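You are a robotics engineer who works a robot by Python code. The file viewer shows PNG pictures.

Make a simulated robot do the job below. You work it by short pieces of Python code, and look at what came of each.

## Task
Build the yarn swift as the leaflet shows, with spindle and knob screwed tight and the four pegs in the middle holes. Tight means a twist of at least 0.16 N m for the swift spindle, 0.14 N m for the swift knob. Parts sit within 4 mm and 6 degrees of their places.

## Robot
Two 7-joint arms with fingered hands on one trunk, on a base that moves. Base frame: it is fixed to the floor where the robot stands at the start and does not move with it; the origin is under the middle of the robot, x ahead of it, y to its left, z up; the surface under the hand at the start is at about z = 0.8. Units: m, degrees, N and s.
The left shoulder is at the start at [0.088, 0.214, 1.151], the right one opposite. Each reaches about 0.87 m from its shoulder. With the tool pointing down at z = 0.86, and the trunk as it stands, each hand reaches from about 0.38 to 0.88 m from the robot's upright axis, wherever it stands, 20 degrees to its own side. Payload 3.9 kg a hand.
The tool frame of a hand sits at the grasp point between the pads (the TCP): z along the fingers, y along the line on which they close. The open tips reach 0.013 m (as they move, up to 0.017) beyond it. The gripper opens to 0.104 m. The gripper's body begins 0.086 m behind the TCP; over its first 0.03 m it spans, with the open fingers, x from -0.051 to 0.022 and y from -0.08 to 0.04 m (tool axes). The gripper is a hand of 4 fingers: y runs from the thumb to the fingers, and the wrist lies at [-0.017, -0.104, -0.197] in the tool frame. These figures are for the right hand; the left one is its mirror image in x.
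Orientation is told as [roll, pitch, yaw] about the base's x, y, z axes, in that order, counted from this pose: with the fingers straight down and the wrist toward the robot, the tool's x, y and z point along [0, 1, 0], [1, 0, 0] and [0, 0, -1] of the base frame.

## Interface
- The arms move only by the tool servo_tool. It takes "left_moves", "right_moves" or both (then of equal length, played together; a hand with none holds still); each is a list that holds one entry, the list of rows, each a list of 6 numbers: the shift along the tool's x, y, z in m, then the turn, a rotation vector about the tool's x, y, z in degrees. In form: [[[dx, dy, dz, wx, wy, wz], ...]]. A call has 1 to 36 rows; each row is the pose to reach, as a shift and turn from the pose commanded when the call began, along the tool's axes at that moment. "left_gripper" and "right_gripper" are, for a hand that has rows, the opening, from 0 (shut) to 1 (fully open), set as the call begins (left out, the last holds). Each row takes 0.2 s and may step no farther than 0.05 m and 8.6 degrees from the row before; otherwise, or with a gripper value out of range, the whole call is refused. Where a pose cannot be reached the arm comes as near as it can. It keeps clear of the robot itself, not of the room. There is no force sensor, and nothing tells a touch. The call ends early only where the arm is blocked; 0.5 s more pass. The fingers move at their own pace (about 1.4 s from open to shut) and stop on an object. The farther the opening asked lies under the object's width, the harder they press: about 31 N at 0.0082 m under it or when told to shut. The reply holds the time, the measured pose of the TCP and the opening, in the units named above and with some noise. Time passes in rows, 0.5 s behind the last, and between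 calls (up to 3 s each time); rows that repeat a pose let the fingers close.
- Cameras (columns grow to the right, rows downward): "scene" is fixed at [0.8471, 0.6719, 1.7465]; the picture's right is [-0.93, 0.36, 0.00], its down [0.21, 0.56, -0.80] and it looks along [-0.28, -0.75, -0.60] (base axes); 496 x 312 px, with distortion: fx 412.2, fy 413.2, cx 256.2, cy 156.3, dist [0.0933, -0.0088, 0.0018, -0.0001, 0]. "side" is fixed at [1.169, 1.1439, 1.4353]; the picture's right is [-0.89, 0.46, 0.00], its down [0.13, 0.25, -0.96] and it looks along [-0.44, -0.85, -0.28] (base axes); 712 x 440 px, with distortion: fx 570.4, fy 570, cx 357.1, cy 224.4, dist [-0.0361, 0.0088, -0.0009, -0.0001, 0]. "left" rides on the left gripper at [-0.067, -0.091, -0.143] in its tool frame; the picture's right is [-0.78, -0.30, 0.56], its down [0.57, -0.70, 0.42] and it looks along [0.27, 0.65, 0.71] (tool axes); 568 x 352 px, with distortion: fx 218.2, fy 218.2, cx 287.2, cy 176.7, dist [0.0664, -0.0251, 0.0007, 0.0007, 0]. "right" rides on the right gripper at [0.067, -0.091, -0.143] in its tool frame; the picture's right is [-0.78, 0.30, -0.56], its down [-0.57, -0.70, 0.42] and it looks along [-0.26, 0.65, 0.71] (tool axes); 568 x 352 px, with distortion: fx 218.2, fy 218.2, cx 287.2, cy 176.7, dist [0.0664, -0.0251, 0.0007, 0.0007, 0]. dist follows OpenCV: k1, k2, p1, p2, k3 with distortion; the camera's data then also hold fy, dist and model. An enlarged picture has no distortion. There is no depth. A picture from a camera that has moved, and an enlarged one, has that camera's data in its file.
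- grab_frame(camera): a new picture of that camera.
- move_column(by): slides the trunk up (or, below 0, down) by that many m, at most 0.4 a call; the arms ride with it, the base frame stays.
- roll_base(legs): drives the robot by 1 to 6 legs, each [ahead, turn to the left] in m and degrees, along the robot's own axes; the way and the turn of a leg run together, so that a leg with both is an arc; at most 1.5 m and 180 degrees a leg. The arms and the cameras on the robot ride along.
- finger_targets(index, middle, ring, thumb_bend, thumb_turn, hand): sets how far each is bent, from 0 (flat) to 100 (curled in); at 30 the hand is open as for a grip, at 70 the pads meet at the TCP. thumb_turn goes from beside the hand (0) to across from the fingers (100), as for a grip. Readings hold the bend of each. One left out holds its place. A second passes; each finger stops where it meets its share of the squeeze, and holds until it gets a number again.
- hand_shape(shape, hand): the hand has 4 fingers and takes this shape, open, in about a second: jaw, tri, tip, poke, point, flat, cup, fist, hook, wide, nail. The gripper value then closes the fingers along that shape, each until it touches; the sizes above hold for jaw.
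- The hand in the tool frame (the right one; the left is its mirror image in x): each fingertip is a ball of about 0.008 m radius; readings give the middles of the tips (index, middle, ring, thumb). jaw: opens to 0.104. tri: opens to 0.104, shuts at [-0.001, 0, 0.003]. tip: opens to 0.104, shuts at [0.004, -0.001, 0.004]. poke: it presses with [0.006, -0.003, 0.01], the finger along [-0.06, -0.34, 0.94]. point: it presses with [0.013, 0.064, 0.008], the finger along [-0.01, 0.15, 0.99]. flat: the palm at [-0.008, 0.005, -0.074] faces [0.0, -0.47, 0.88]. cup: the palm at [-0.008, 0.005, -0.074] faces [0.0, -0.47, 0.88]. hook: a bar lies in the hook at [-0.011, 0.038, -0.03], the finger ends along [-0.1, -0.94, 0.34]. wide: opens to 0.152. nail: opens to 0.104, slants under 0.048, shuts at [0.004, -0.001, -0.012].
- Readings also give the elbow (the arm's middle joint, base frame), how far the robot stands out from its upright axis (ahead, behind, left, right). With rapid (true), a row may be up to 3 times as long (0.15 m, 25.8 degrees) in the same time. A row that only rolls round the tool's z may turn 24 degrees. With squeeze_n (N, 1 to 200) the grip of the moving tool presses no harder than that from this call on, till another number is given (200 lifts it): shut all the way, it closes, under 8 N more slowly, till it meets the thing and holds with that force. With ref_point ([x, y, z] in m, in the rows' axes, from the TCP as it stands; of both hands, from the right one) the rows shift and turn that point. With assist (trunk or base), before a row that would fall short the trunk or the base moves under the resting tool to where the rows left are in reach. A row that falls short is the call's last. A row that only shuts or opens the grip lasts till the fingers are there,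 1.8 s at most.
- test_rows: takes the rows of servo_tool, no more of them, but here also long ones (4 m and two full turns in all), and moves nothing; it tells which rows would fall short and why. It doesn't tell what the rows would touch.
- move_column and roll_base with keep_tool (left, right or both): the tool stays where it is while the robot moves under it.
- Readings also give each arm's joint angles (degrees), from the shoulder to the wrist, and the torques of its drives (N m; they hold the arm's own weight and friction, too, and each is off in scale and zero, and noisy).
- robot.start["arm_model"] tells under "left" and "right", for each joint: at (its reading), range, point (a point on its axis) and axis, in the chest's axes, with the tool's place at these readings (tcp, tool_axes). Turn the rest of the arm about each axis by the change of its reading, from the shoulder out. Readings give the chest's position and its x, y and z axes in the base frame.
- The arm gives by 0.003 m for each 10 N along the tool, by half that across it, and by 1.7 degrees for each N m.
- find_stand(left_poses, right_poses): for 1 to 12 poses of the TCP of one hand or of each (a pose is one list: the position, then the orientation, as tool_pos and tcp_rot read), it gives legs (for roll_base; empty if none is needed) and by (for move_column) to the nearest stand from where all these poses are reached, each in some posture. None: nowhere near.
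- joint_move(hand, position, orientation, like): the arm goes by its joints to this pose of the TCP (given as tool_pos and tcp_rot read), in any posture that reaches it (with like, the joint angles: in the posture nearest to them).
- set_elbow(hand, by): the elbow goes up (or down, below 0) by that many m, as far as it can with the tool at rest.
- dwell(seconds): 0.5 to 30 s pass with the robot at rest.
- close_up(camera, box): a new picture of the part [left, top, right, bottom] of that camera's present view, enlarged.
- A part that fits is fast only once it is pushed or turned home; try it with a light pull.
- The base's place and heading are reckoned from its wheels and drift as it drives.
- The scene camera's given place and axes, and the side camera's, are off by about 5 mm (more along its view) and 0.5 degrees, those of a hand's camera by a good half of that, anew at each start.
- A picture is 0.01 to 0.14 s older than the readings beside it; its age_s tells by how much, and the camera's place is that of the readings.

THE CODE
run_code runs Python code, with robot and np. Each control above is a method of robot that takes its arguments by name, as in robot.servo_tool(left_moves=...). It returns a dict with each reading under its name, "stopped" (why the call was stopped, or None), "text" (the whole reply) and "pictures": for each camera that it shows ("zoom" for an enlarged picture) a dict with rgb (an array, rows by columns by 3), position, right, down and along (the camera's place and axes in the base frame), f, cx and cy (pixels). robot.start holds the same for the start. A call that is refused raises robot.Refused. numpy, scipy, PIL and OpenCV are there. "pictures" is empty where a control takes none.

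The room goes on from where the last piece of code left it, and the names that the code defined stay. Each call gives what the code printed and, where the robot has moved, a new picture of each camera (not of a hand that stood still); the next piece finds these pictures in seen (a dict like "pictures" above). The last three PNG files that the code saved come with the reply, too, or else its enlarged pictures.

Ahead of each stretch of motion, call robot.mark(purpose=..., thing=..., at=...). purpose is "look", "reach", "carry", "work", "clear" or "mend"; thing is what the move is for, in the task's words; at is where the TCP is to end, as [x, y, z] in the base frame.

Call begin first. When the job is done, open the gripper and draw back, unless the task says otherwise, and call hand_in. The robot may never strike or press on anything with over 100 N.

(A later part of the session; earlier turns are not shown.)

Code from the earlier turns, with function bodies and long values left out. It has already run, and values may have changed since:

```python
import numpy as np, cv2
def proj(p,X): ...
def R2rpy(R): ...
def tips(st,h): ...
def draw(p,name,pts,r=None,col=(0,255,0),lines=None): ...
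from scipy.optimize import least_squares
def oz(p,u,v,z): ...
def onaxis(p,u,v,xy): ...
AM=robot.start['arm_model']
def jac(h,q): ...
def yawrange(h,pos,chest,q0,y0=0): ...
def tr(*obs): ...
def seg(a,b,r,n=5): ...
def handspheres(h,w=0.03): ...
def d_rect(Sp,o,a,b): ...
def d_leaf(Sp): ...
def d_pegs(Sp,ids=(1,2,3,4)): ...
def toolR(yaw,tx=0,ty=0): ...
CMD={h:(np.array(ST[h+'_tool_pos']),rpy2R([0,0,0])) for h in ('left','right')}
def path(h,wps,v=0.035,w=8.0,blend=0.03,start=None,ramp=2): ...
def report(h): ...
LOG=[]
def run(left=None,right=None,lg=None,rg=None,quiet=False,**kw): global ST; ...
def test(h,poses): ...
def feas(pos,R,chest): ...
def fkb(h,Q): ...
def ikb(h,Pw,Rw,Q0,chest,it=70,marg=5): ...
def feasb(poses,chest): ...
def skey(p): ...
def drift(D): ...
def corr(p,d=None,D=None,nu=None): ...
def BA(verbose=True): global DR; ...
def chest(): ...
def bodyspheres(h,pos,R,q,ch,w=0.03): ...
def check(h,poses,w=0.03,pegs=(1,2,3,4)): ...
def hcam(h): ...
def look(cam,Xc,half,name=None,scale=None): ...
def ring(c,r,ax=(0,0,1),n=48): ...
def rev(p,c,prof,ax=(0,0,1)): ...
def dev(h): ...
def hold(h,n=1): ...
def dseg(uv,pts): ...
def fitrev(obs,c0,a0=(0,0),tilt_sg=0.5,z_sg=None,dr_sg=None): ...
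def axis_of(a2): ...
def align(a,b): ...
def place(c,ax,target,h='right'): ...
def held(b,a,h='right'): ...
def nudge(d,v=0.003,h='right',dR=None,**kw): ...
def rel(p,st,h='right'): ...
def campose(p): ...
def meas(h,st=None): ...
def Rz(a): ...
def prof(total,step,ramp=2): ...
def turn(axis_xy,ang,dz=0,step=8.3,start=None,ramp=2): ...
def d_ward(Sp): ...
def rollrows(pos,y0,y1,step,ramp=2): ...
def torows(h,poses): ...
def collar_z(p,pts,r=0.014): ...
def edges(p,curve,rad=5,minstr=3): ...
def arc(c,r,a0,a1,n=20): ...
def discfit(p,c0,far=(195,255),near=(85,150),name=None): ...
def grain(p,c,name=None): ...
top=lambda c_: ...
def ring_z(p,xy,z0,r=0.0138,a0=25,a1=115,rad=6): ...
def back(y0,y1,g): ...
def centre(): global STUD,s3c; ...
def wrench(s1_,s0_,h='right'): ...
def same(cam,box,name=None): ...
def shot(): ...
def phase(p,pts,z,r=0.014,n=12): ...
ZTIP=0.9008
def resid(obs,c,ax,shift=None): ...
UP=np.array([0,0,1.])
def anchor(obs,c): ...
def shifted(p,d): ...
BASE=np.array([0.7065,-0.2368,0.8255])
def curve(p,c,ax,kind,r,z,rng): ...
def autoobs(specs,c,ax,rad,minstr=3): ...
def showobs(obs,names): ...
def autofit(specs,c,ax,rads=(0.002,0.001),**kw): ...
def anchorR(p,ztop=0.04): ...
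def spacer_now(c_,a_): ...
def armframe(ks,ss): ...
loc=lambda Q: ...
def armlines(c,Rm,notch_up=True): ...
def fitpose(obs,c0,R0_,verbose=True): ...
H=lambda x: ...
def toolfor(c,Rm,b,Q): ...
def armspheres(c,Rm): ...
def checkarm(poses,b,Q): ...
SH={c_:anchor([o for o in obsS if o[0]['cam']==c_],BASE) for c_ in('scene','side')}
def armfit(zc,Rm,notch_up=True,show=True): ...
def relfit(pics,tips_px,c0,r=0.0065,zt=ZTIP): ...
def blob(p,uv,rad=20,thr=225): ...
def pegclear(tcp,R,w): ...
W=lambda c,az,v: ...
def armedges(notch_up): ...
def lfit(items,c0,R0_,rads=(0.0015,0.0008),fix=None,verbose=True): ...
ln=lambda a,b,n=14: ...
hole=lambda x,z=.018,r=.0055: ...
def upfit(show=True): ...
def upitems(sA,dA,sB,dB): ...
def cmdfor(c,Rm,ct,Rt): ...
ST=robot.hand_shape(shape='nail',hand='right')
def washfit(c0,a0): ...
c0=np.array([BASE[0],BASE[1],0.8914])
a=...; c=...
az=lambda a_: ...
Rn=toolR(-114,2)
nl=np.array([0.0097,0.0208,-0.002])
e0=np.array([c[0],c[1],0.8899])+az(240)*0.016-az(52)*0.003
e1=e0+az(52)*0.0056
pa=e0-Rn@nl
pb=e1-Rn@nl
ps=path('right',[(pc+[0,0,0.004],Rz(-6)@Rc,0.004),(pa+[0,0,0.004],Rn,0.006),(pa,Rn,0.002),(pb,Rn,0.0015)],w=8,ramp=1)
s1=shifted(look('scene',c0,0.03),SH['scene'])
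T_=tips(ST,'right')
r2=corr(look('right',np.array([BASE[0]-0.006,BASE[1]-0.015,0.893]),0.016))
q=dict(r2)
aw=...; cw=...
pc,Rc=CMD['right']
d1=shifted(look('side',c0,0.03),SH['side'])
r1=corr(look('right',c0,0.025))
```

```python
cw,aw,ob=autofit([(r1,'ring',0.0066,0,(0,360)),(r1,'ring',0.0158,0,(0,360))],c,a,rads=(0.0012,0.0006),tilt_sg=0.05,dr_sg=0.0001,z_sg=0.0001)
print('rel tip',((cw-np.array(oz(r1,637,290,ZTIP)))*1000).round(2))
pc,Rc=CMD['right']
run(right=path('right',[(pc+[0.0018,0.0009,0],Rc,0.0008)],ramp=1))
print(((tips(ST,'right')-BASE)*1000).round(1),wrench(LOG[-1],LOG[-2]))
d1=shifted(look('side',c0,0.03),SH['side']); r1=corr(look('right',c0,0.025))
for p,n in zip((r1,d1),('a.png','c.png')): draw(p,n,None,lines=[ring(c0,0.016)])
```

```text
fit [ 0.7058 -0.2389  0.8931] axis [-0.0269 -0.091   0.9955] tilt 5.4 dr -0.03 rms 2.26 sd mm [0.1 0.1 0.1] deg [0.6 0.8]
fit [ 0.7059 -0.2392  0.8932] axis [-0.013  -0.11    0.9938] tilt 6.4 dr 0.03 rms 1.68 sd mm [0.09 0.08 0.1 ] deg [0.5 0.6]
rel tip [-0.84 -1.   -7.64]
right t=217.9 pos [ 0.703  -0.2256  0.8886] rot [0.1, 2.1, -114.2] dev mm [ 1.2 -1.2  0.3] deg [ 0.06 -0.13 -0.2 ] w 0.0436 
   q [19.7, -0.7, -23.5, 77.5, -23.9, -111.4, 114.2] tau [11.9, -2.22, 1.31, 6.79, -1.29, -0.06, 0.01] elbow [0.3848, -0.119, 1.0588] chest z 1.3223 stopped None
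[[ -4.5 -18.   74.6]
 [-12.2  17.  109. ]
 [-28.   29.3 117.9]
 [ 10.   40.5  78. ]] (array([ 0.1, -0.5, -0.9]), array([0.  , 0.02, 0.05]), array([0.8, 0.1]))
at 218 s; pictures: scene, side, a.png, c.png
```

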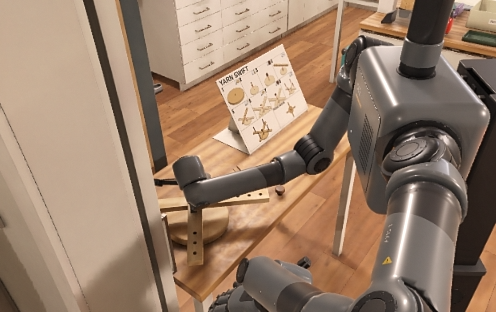

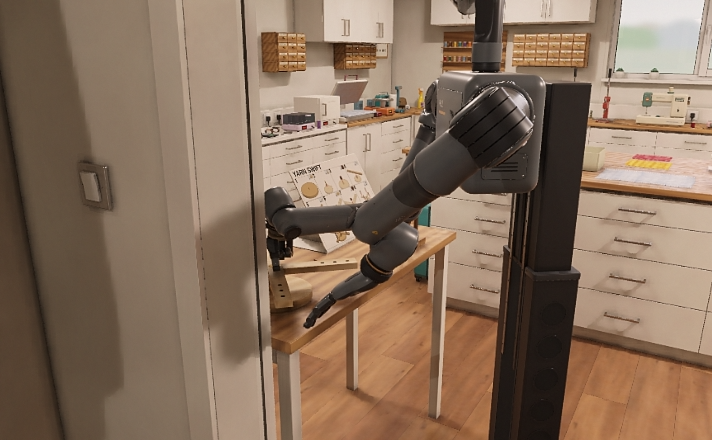

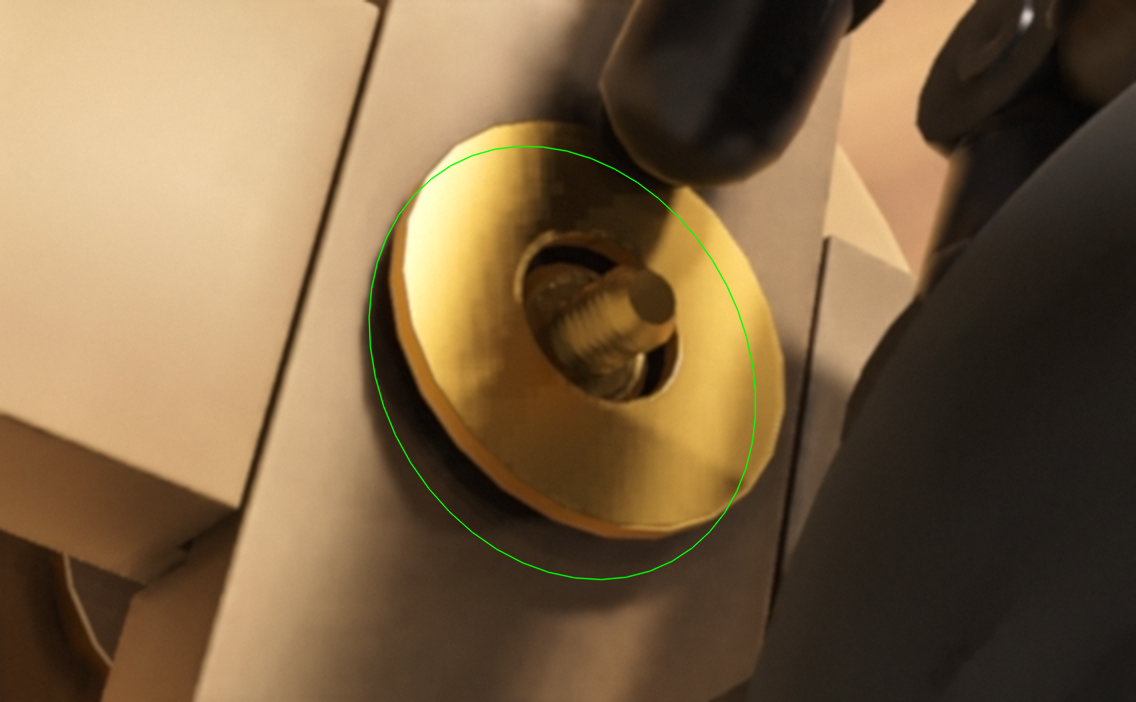

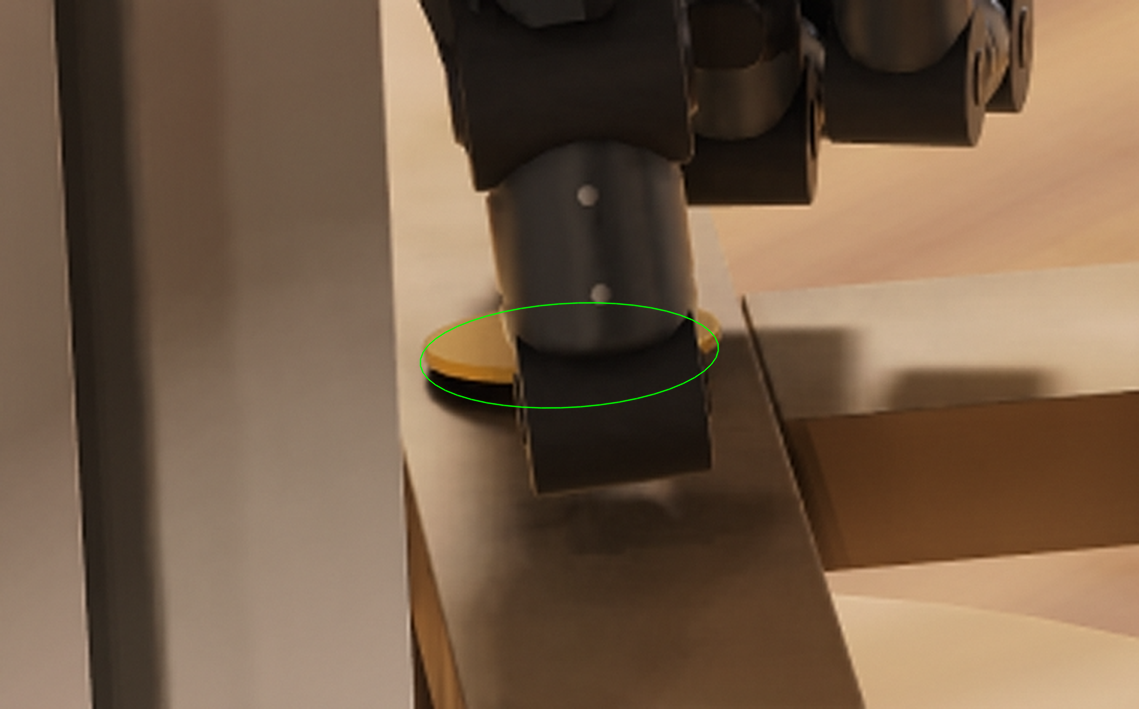

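```python
pc,Rc=CMD['right']
run(right=path('right',[(pc+az(82)*0.002+[0,0,-0.0002],Rc,0.0008)],ramp=1))
print(((tips(ST,'right')-BASE)*1000).round(1),wrench(LOG[-1],LOG[-2]))
d1=shifted(look('side',c0,0.03),SH['side']); r1=corr(look('right',c0,0.025))
for p,n in zip((r1,d1),('a.png','c.png')): draw(p,n,None,lines=[ring(c0,0.016)])
```

```text
right t=219.1 pos [ 0.7028 -0.2226  0.8875] rot [0.0, 2.1, -114.2] dev mm [ 0.6 -0.2 -0.6] deg [ 0.05 -0.08 -0.18] w 0.0441 
   q [19.5, -0.9, -23.7, 77.7, -24.1, -111.6, 114.4] tau [11.81, -2.5, 1.1, 7.02, -1.38, -0.08, 0.02] elbow [0.3824, -0.1146, 1.0566] chest z 1.3223 stopped None
[[ -7.3 -15.9  72.3]
 [-14.   19.8 107.4]
 [-29.9  32.  116.3]
 [  8.1  43.3  76.4]] (array([-0.2,  0.4,  0.5]), array([-0.04, -0.03,  0.01]), array([0.8, 0.1]))
at 219 s; pictures: scene, side, a.png, c.png
```

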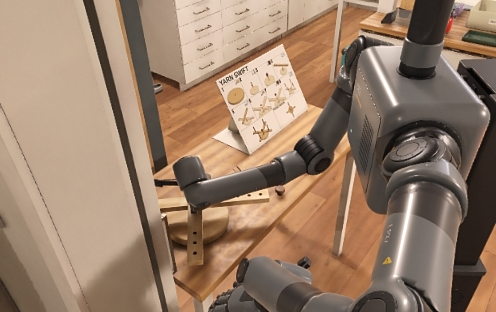

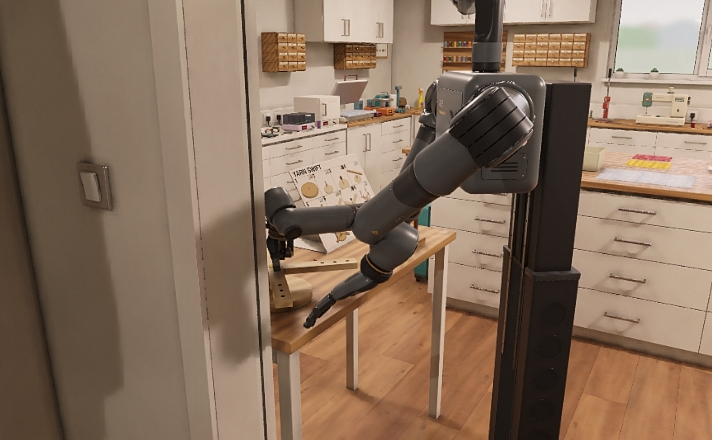

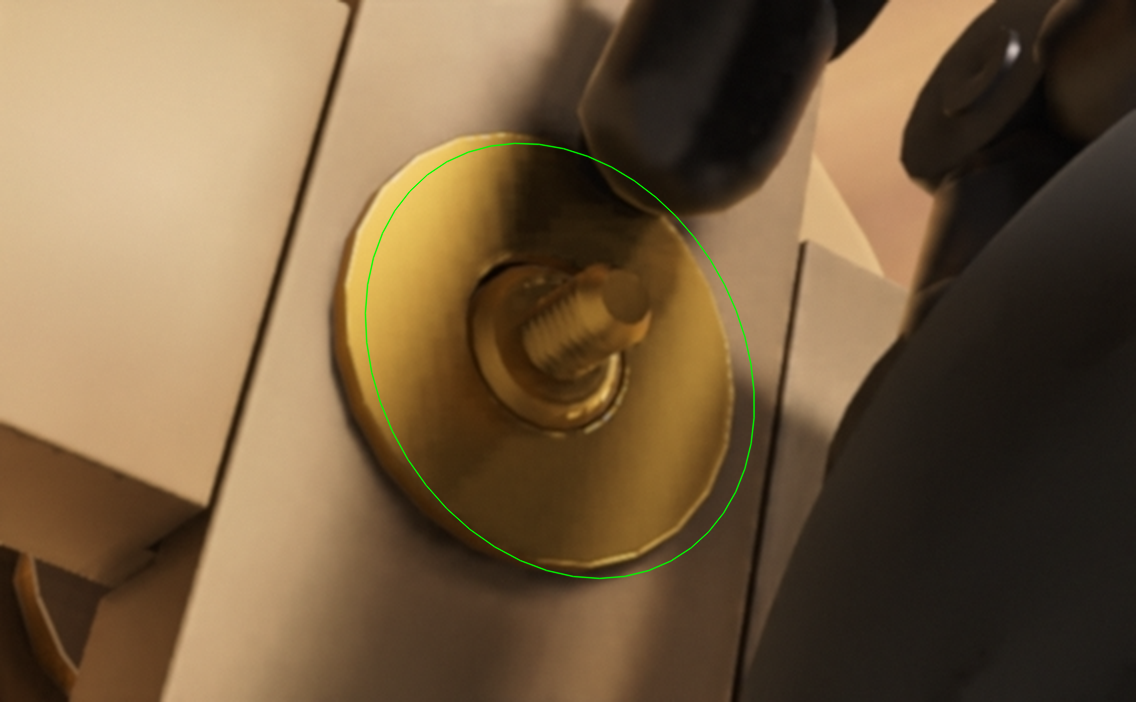

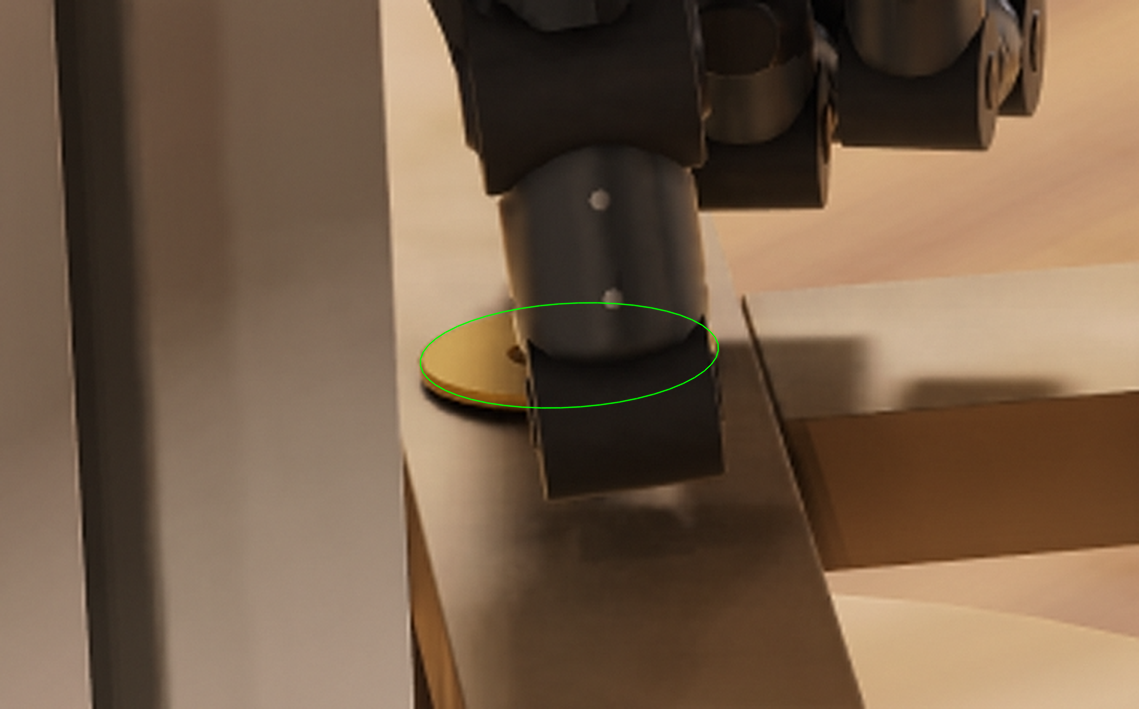

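```python
KN=np.array([0.4156,-0.2578,0.8]); pc,Rc=CMD['right']; Rk=toolR(-12,-1.5); bK=np.array([-0.001,-0.0012,0.0035]); tk=KN+[0,0,0.0208]-Rk@bK
ps=path('right',[(pc-az(75)*0.003+[0,0,0.002],Rc,0.003),(pc-az(75)*0.005+[0,0,0.026],Rc,0.012),(np.array([0.61,-0.262,0.935]),toolR(-78),0.03),(np.array([0.47,-0.275,0.93]),toolR(-28),0.035),(tk+[0,0,0.06],Rk,0.025)],w=8,ramp=2)
def d_cross(B,a_=-13.3,zt=0.8896):
    out=9
    for t_ in(a_,a_+90):
        L=(B[:,:3]-[BASE[0],BASE[1],zt-0.009])@Rz(t_); out=min(out,(np.linalg.norm(np.clip(np.abs(L)-[.225,.02,.009],0,9),axis=1)-B[:,3]).min())
    return out
def crossclear(poses,w):
    Hs=handspheres('right',w); return np.round([d_cross(np.c_[Hs[:,:3]@R.T+p,Hs[:,3]])*1000 for p,R in poses])
check('right',ps,w=0.104); print(crossclear(ps,0.05),crossclear([ps[-1],(tk+[0,0,0.03],Rk),(tk,Rk)],0.104))
print([round(x,1) for x in np.diff([R2rpy(R)[2] for p,R in ps])])
```

```text
rows 19 min clearance leaflet/pegs/wardrobe [0.203 0.115 0.098] at rows [15 18  0] ik err 0.0002 q end [-57.  49.  -9. 136.   8. -30.  26.]
[-9. -9. -3.  7. 15. 21. 27. 31. 33. 34. 37. 41. 47. 55. 65. 61. 53. 48. 47.] [42. 41. 41.]
[np.float64(0.0), np.float64(0.0), np.float64(1.2), np.float64(5.0), np.float64(7.8), np.float64(7.9), np.float64(7.9), np.float64(7.9), np.float64(7.9), np.float64(7.9), np.float64(7.9), np.float64(7.9), np.float64(7.9), np.float64(7.4), np.float64(6.2), np.float64(5.5), np.float64(4.0), np.float64(1.4)]
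at 219 s; pictures: none, as the robot has not moved
```

```python
print(np.array(AM['right']['range']).round().tolist())
for yw in(-12,15,35):
    Rk=toolR(yw,-1.5); tk=KN+[0,0,0.0208]-Rk@bK
    ps=path('right',[(pc-az(75)*0.003+[0,0,0.002],Rc,0.003),(pc-az(75)*0.005+[0,0,0.026],Rc,0.012),(np.array([0.61,-0.262,0.935]),toolR(-114+(yw+114)*0.36),0.03),(np.array([0.47,-0.275,0.93]),toolR(-114+(yw+114)*0.84),0.035),(tk+[0,0,0.06],Rk,0.025),(tk,Rk,0.02)],w=8.2,ramp=2)
    print(yw); check('right',ps,w=0.06); test('right',ps); print(crossclear([(tk+[0,0,0.06],Rk)],0.104),crossclear([(tk+[0,0,0.03],Rk),(tk,Rk)],0.06))
```

```text
[[-66.0, 170.0], [-23.0, 147.0], [-147.0, 147.0], [2.0, 144.0], [-164.0, 164.0], [-115.0, 115.0], [-172.0, 172.0]]
-12
rows 22 min clearance leaflet/pegs/wardrobe [0.194 0.082 0.098] at rows [21 21  0] ik err 0.0002 q end [-50.  44. -15. 124.   4. -25.  25.]
every row is in reach
right fingertips at the last pose, as now bent (base frame): [[0.448, -0.253, 0.837], [0.411, -0.267, 0.87], [0.403, -0.284, 0.878], [0.387, -0.25, 0.836]]
[42.] [42. 42.]
15
rows 25 min clearance leaflet/pegs/wardrobe [0.215 0.054 0.098] at rows [24 24  0] ik err 0.0002 q end [-45.  65. -16. 125.  46. -18. -14.]
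every row is in reach
right fingertips at the last pose, as now bent (base frame): [[0.442, -0.239, 0.837], [0.416, -0.268, 0.87], [0.417, -0.287, 0.878], [0.387, -0.264, 0.836]]
[18.] [26. 26.]
35
rows 27 min clearance leaflet/pegs/wardrobe [0.213 0.052 0.098] at rows [26 26  0] ik err 0.0002 q end [-41.  56.  -5. 123.  77. -41. -59.]
every row is in reach
right fingertips at the last pose, as now bent (base frame): [[0.434, -0.231, 0.837], [0.419, -0.267, 0.87], [0.427, -0.285, 0.878], [0.391, -0.274, 0.836]]
[17.] [27. 27.]
at 219 s; pictures: scene, side
```

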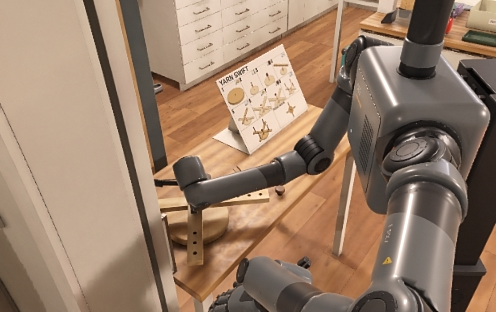

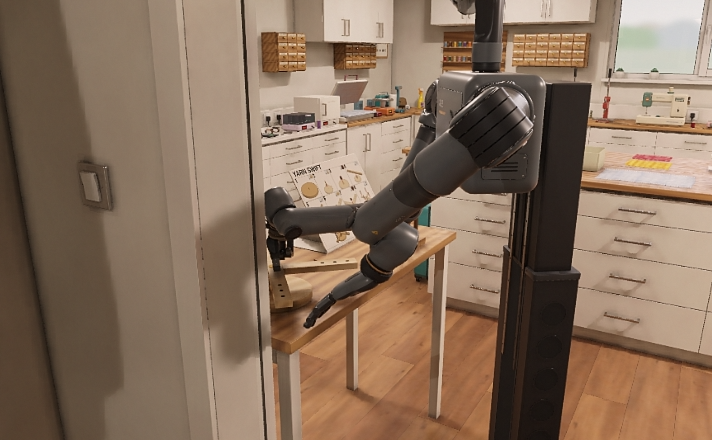

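```python
Rk=toolR(-12,-1.5); tk=KN+[0,0,0.0208]-Rk@bK
ps=path('right',[(pc-az(75)*0.003+[0,0,0.002],Rc,0.003),(pc-az(75)*0.005+[0,0,0.026],Rc,0.012),(np.array([0.61,-0.262,0.935]),toolR(-78),0.03),(np.array([0.47,-0.275,0.93]),toolR(-28),0.035),(tk+[0,0,0.05],Rk,0.025)],w=8,ramp=2)
robot.mark(purpose='reach',thing='swift knob',at=[float(x) for x in tk])
run(right=ps)
ST=robot.hand_shape(shape='tri',hand='right')
s1=shifted(look('scene',c0,0.03),SH['scene']); d1=shifted(look('side',c0,0.03),SH['side'])
kc=KN+[0,0,0.016]; r1=corr(look('right',kc,0.035)); sK=corr(look('scene',kc,0.03))
draw(d1,'a.png',None,lines=[ring(c0,0.016)])
KP=[(0.009,0,0.015),(0.017,0.015,0.0275)]
draw(r1,'b.png',None,lines=rev(r1,KN,KP)); draw(sK,'c.png',None,lines=rev(sK,KN,KP))
```

```text
right t=223.5 pos [ 0.4168 -0.2552  0.8757] rot [-0.2, -1.4, -12.1] dev mm [-0.1  1.8  1.3] deg [-0.07  0.06 -0.08] w 0.0442 
   q [-56.1, 56.2, -12.1, 132.6, -1.9, -25.7, 41.3] tau [-2.37, 5.05, 4.53, 6.37, -0.78, 0.75, 0.08] elbow [0.0013, -0.2192, 1.2382] chest z 1.323 stopped None
at 225 s; pictures: scene, right, side, a.png, b.png, c.png
```

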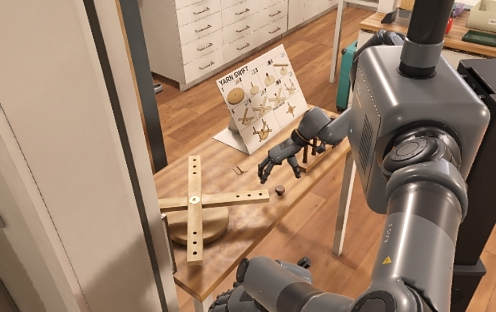

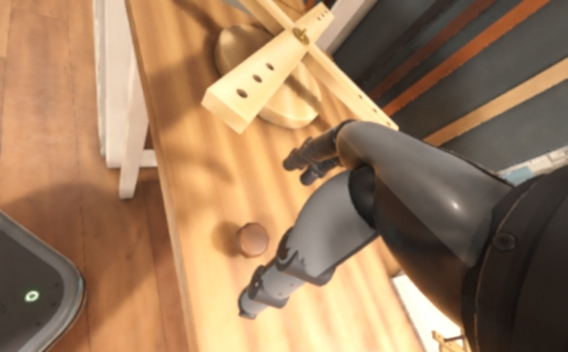

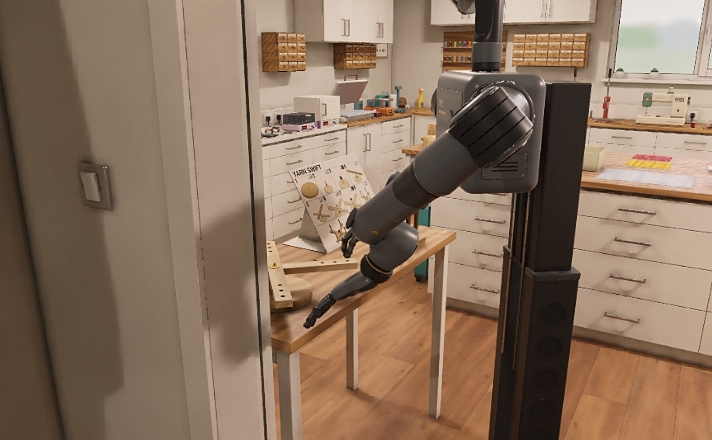

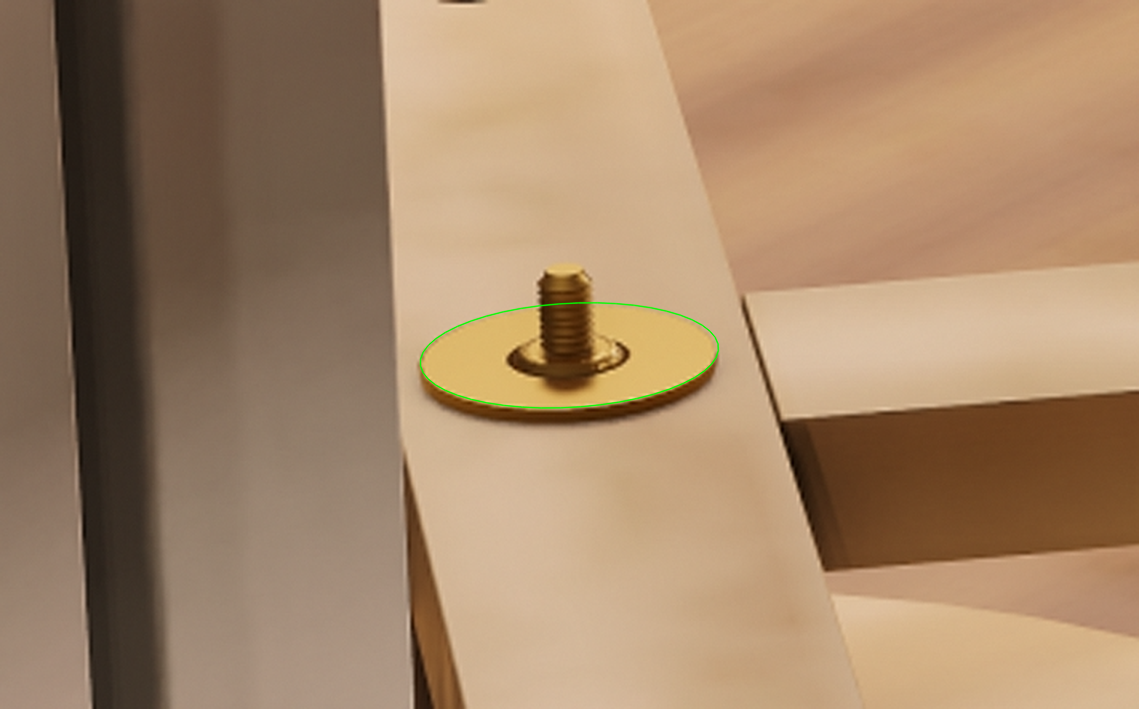

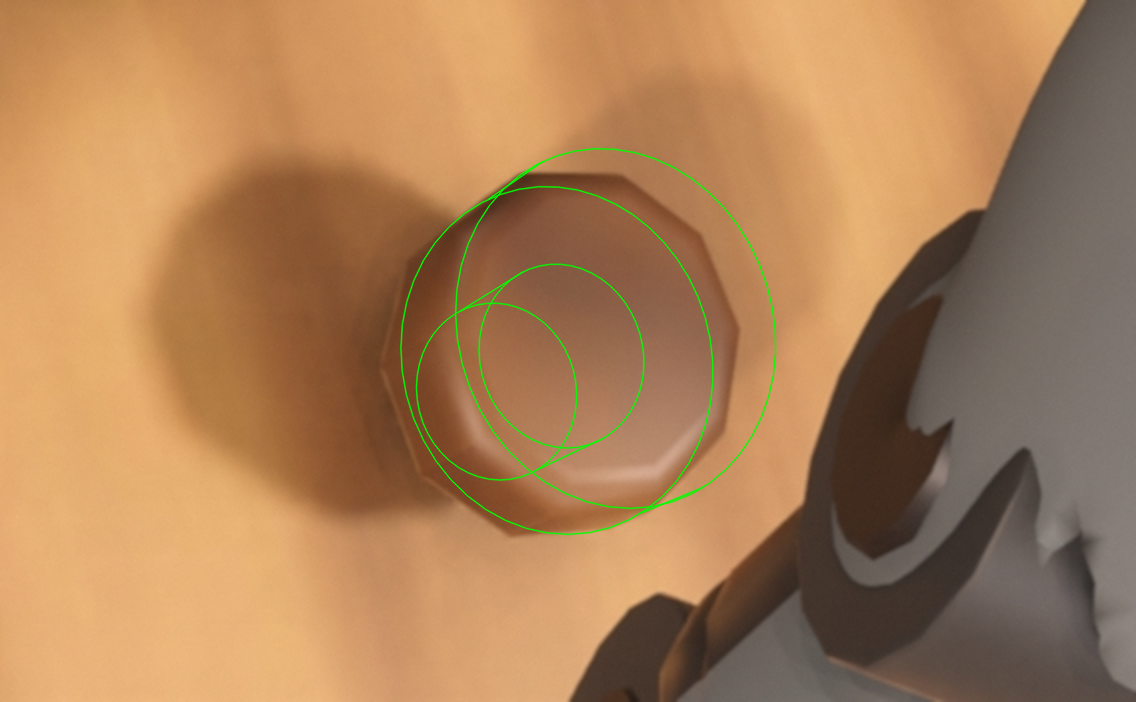

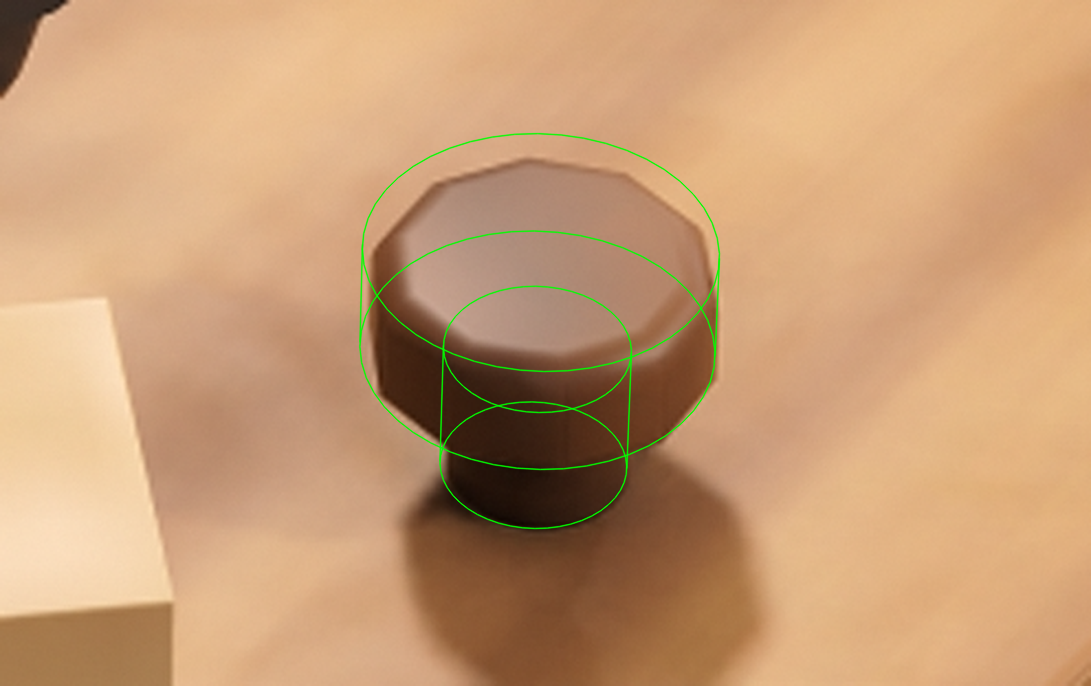

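```python
def poly(c,r,z,ph,Rm=np.eye(3)):
    a_=np.radians(ph+36*np.arange(11)); return np.array(c)+np.c_[r*np.cos(a_),r*np.sin(a_),np.full(11,z)]@Rm.T
def near(p,Pt,uv):
    q=proj(p,Pt); return q[np.linalg.norm(q-uv,axis=1).argmin()]-uv
ob=[(sK,0,(529,158)),(sK,0,(627,174)),(sK,0,(437,184)),(sK,0,(699,231)),(sK,1,(371,255)),(sK,1,(718,288)),(sK,2,(380,395)),(sK,2,(717,377)),(sK,2,(665,447)),
    (r1,2,(381,365)),(r1,2,(421,476)),(r1,2,(511,537)),(r1,2,(408,261)),(r1,1,(522,173)),(r1,1,(622,175)),(r1,1,(700,233)),(r1,1,(739,329)),(r1,1,(724,433))]
best=None
for ph in(0,9,18,27):
    def res(x):
        out=[]
        for p,k,uv in ob:
            c_=np.r_[x[:2],0.8]+(np.r_[x[8:10],0] if p is r1 else 0)
            r_,z_=[(x[3],x[4]),(x[5],x[6]),(x[5],x[7])][k]; out.append(near(p,poly(c_,r_,z_,x[2]),np.array(uv))/2)
        return np.r_[np.concatenate(out),x[8:10]/0.001,(x[4]-0.027)/0.0005]
    s=least_squares(res,[KN[0],KN[1],ph,0.0145,0.0275,0.017,0.0245,0.0135,0,0],x_scale=[.001,.001,3]+[.001]*7,loss='soft_l1')
    if best is None or s.cost<best.cost: best=s
x=best.x; print(best.cost,x.round(4))
KPH=x[2]; KG=dict(rt=x[3],zt=x[4],r=x[5],z1=x[6],z0=x[7]); KN=np.r_[x[:2],0.8]; dK=np.r_[x[8:10],0]
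def knoblines(p,c,ph,Rm=np.eye(3)): return [poly(c,KG['rt'],KG['zt'],ph,Rm),poly(c,KG['r'],KG['z1'],ph,Rm),poly(c,KG['r'],KG['z0'],ph,Rm)]+rev(p,c,[(0.0087,0,KG['z0'])],Rm[:,2])
draw(r1,'b.png',None,lines=knoblines(r1,KN+dK,KPH)); draw(sK,'c.png',None,lines=knoblines(sK,KN,KPH))
```

```text
21.73046598601008 [ 0.4157 -0.256  37.0766  0.0158  0.0268  0.0169  0.0253  0.0163 -0.0017  0.0004]
at 225 s; pictures: b.png, c.png
```

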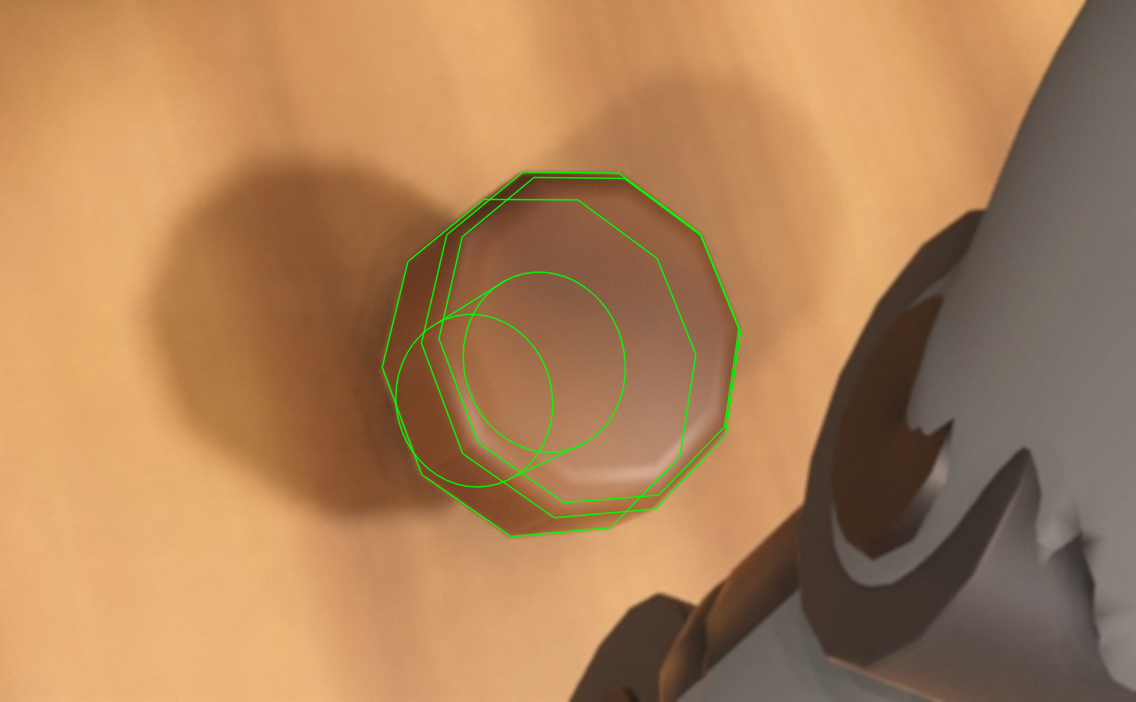

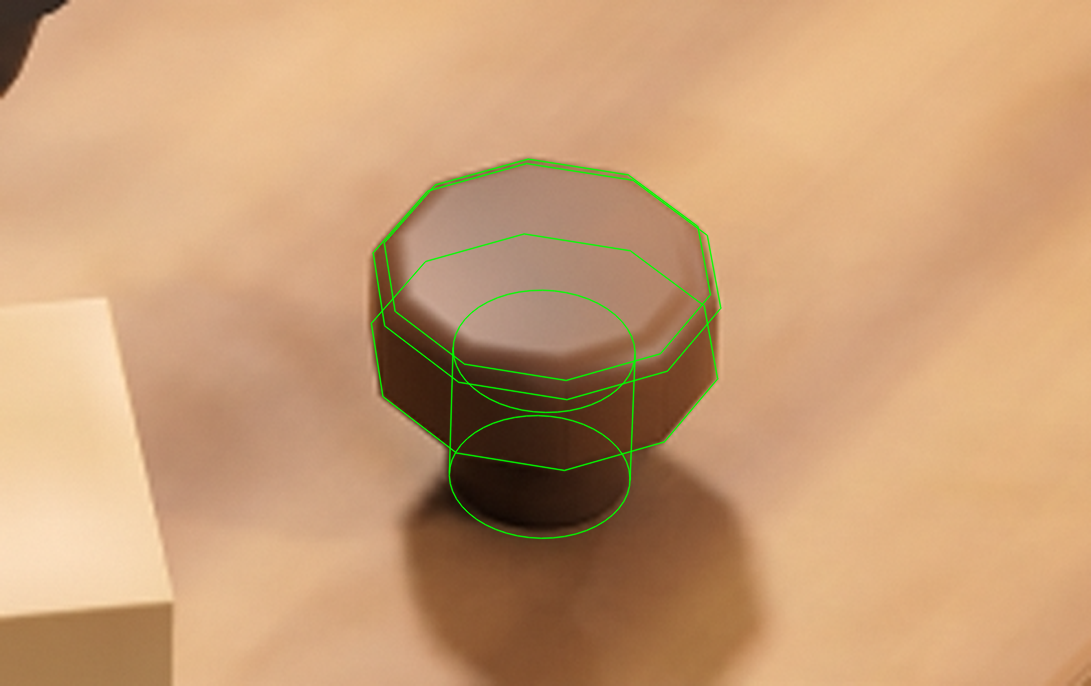

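```python
KN=np.array([0.415,-0.2566,0.8]); KG.update(zt=0.026,z1=0.0244,z0=0.0153)
Rk=toolR(-17,-1.5); tk=KN+[0,0,0.0196]-Rk@bK
run(right=path('right',[(tk+[0,0,0.015],Rk,0.012),(tk,Rk,0.006)],ramp=2),rg=0.47,squeeze_n=16)
T_=tips(ST,'right'); print(((T_-KN)*1000).round(1))
r1=corr(look('right',kc,0.04)); sK=corr(look('scene',kc,0.035))
draw(r1,'b.png',T_[[0,1,3]],0.0075,lines=knoblines(r1,KN,KPH)); draw(sK,'c.png',T_[[0,1,3]],0.0075,lines=knoblines(sK,KN,KPH))
```

```text
right t=226.4 pos [ 0.4163 -0.256   0.8232] rot [0.1, -1.5, -16.9] dev mm [-0.  -0.   0.1] deg [0.11 0.05 0.14] w 0.0487 
   q [-50.5, 45.6, -17.2, 123.2, -7.1, -25.1, 40.7] tau [-2.37, 3.98, 3.62, 6.11, -0.84, 0.7, 0.0] elbow [0.0115, -0.1857, 1.1917] chest z 1.3229 stopped None
[[ 34.2   1.9  20. ]
 [ 27.8 -18.8  19.1]
 [-16.3 -25.5  76.9]
 [-31.4  10.2  19.4]]
at 226 s; pictures: scene, right, side, b.png, c.png
```

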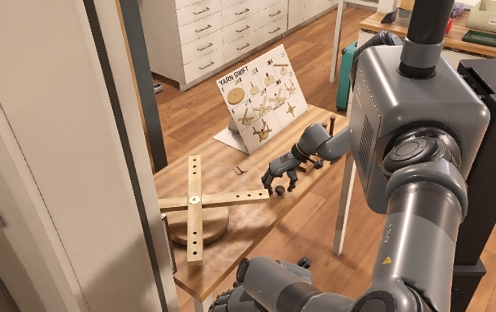

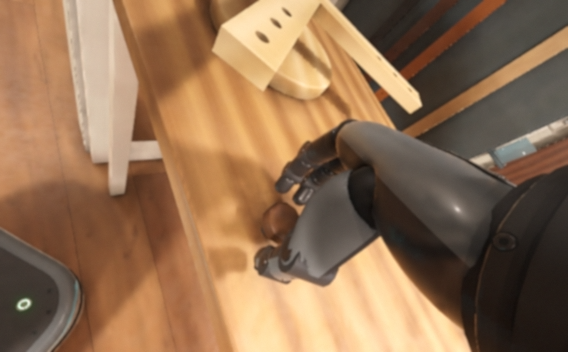

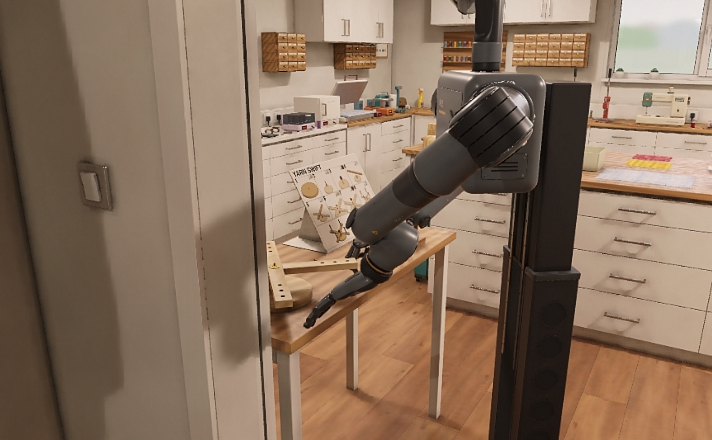

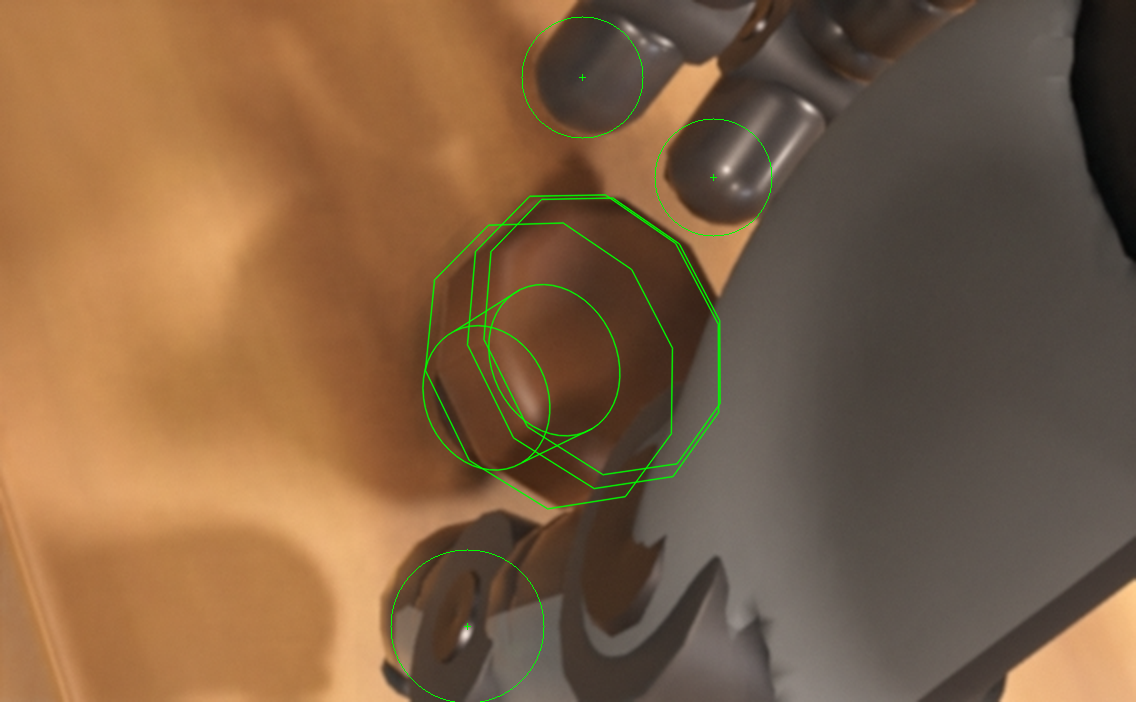

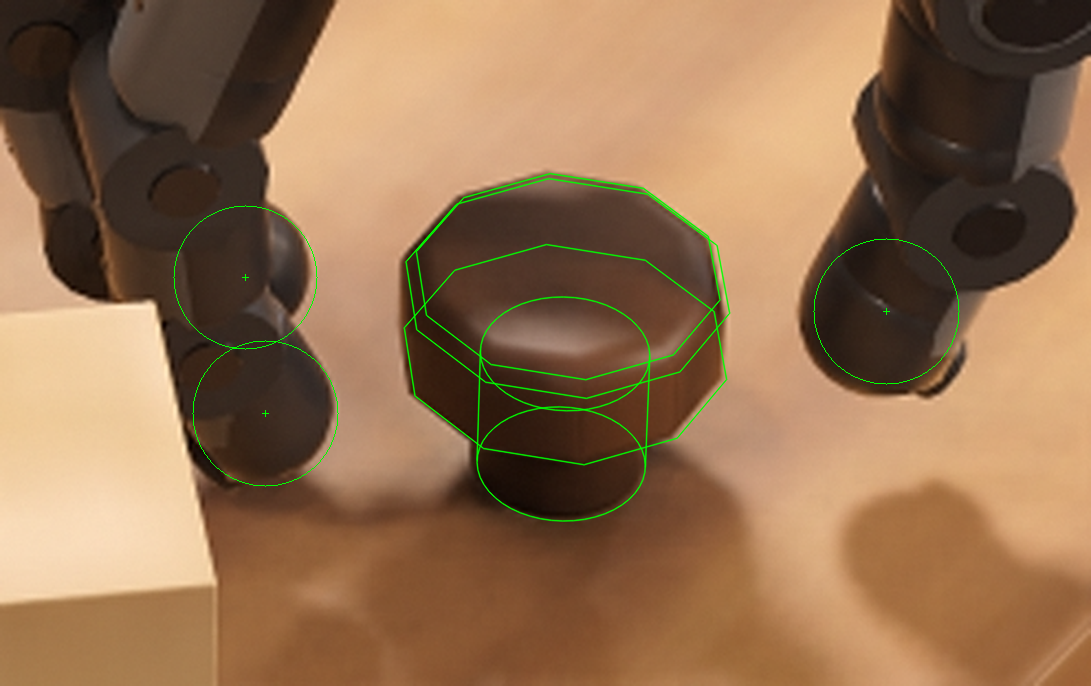

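```python
robot.mark(purpose='carry',thing='swift knob',at=[float(BASE[0]),float(BASE[1]),0.922])
run(right=hold('right'),rg=0,squeeze_n=12)
print(np.round(np.array(ST['right_fingertips'])*1000,1),ST['right_grip_width'])
pc,Rc=CMD['right']
run(right=path('right',[(pc+[-0.002,-0.004,0.035],Rc,0.012)],ramp=2))
print(np.round(np.array(ST['right_fingertips'])*1000,1),ST['right_grip_width'])
p_,R_=meas('right'); bKn=Rk.T@(KN-tk); aKn=Rk.T@UP; k0=p_+R_@bKn
r1=corr(look('right',k0+[0,0,0.016],0.035)); sK=corr(look('scene',k0+[0,0,0.016],0.03))
draw(r1,'b.png',None,lines=knoblines(r1,k0,KPH)); draw(sK,'c.png',None,lines=knoblines(sK,k0,KPH))
```

```text
right t=227.9 pos [ 0.416  -0.2562  0.8232] rot [0.1, -1.5, -16.9] dev mm [-0.3 -0.2  0.1] deg [0.12 0.06 0.13] w 0.0257 
   q [-50.6, 45.7, -17.2, 123.2, -7.1, -25.1, 40.7] tau [-2.19, 4.03, 3.91, 6.5, -0.92, 0.71, 0.01] elbow [0.0115, -0.1857, 1.1917] chest z 1.3229 stopped None
[[  8.4  18.1   3.6]
 [-10.5  19.8   4.6]
 [-30.4  -7.5 -56. ]
 [ -0.5 -23.1   3.2]] 0.0257
right t=229.3 pos [ 0.4147 -0.2589  0.8576] rot [0.1, -1.5, -16.9] dev mm [ 0.3  1.1 -0.6] deg [0.15 0.   0.13] w 0.0232 
   q [-54.4, 50.2, -13.8, 129.6, -4.9, -27.2, 42.3] tau [-2.14, 4.9, 4.06, 6.23, -0.85, 0.63, 0.04] elbow [0.0054, -0.198, 1.2177] chest z 1.3222 stopped None
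[[  8.4  18.1   3.6]
 [-10.5  19.8   4.6]
 [-30.5  -5.  -63.3]
 [  0.  -21.3   2.5]] 0.0232
at 229 s; pictures: scene, right, side, b.png, c.png
```

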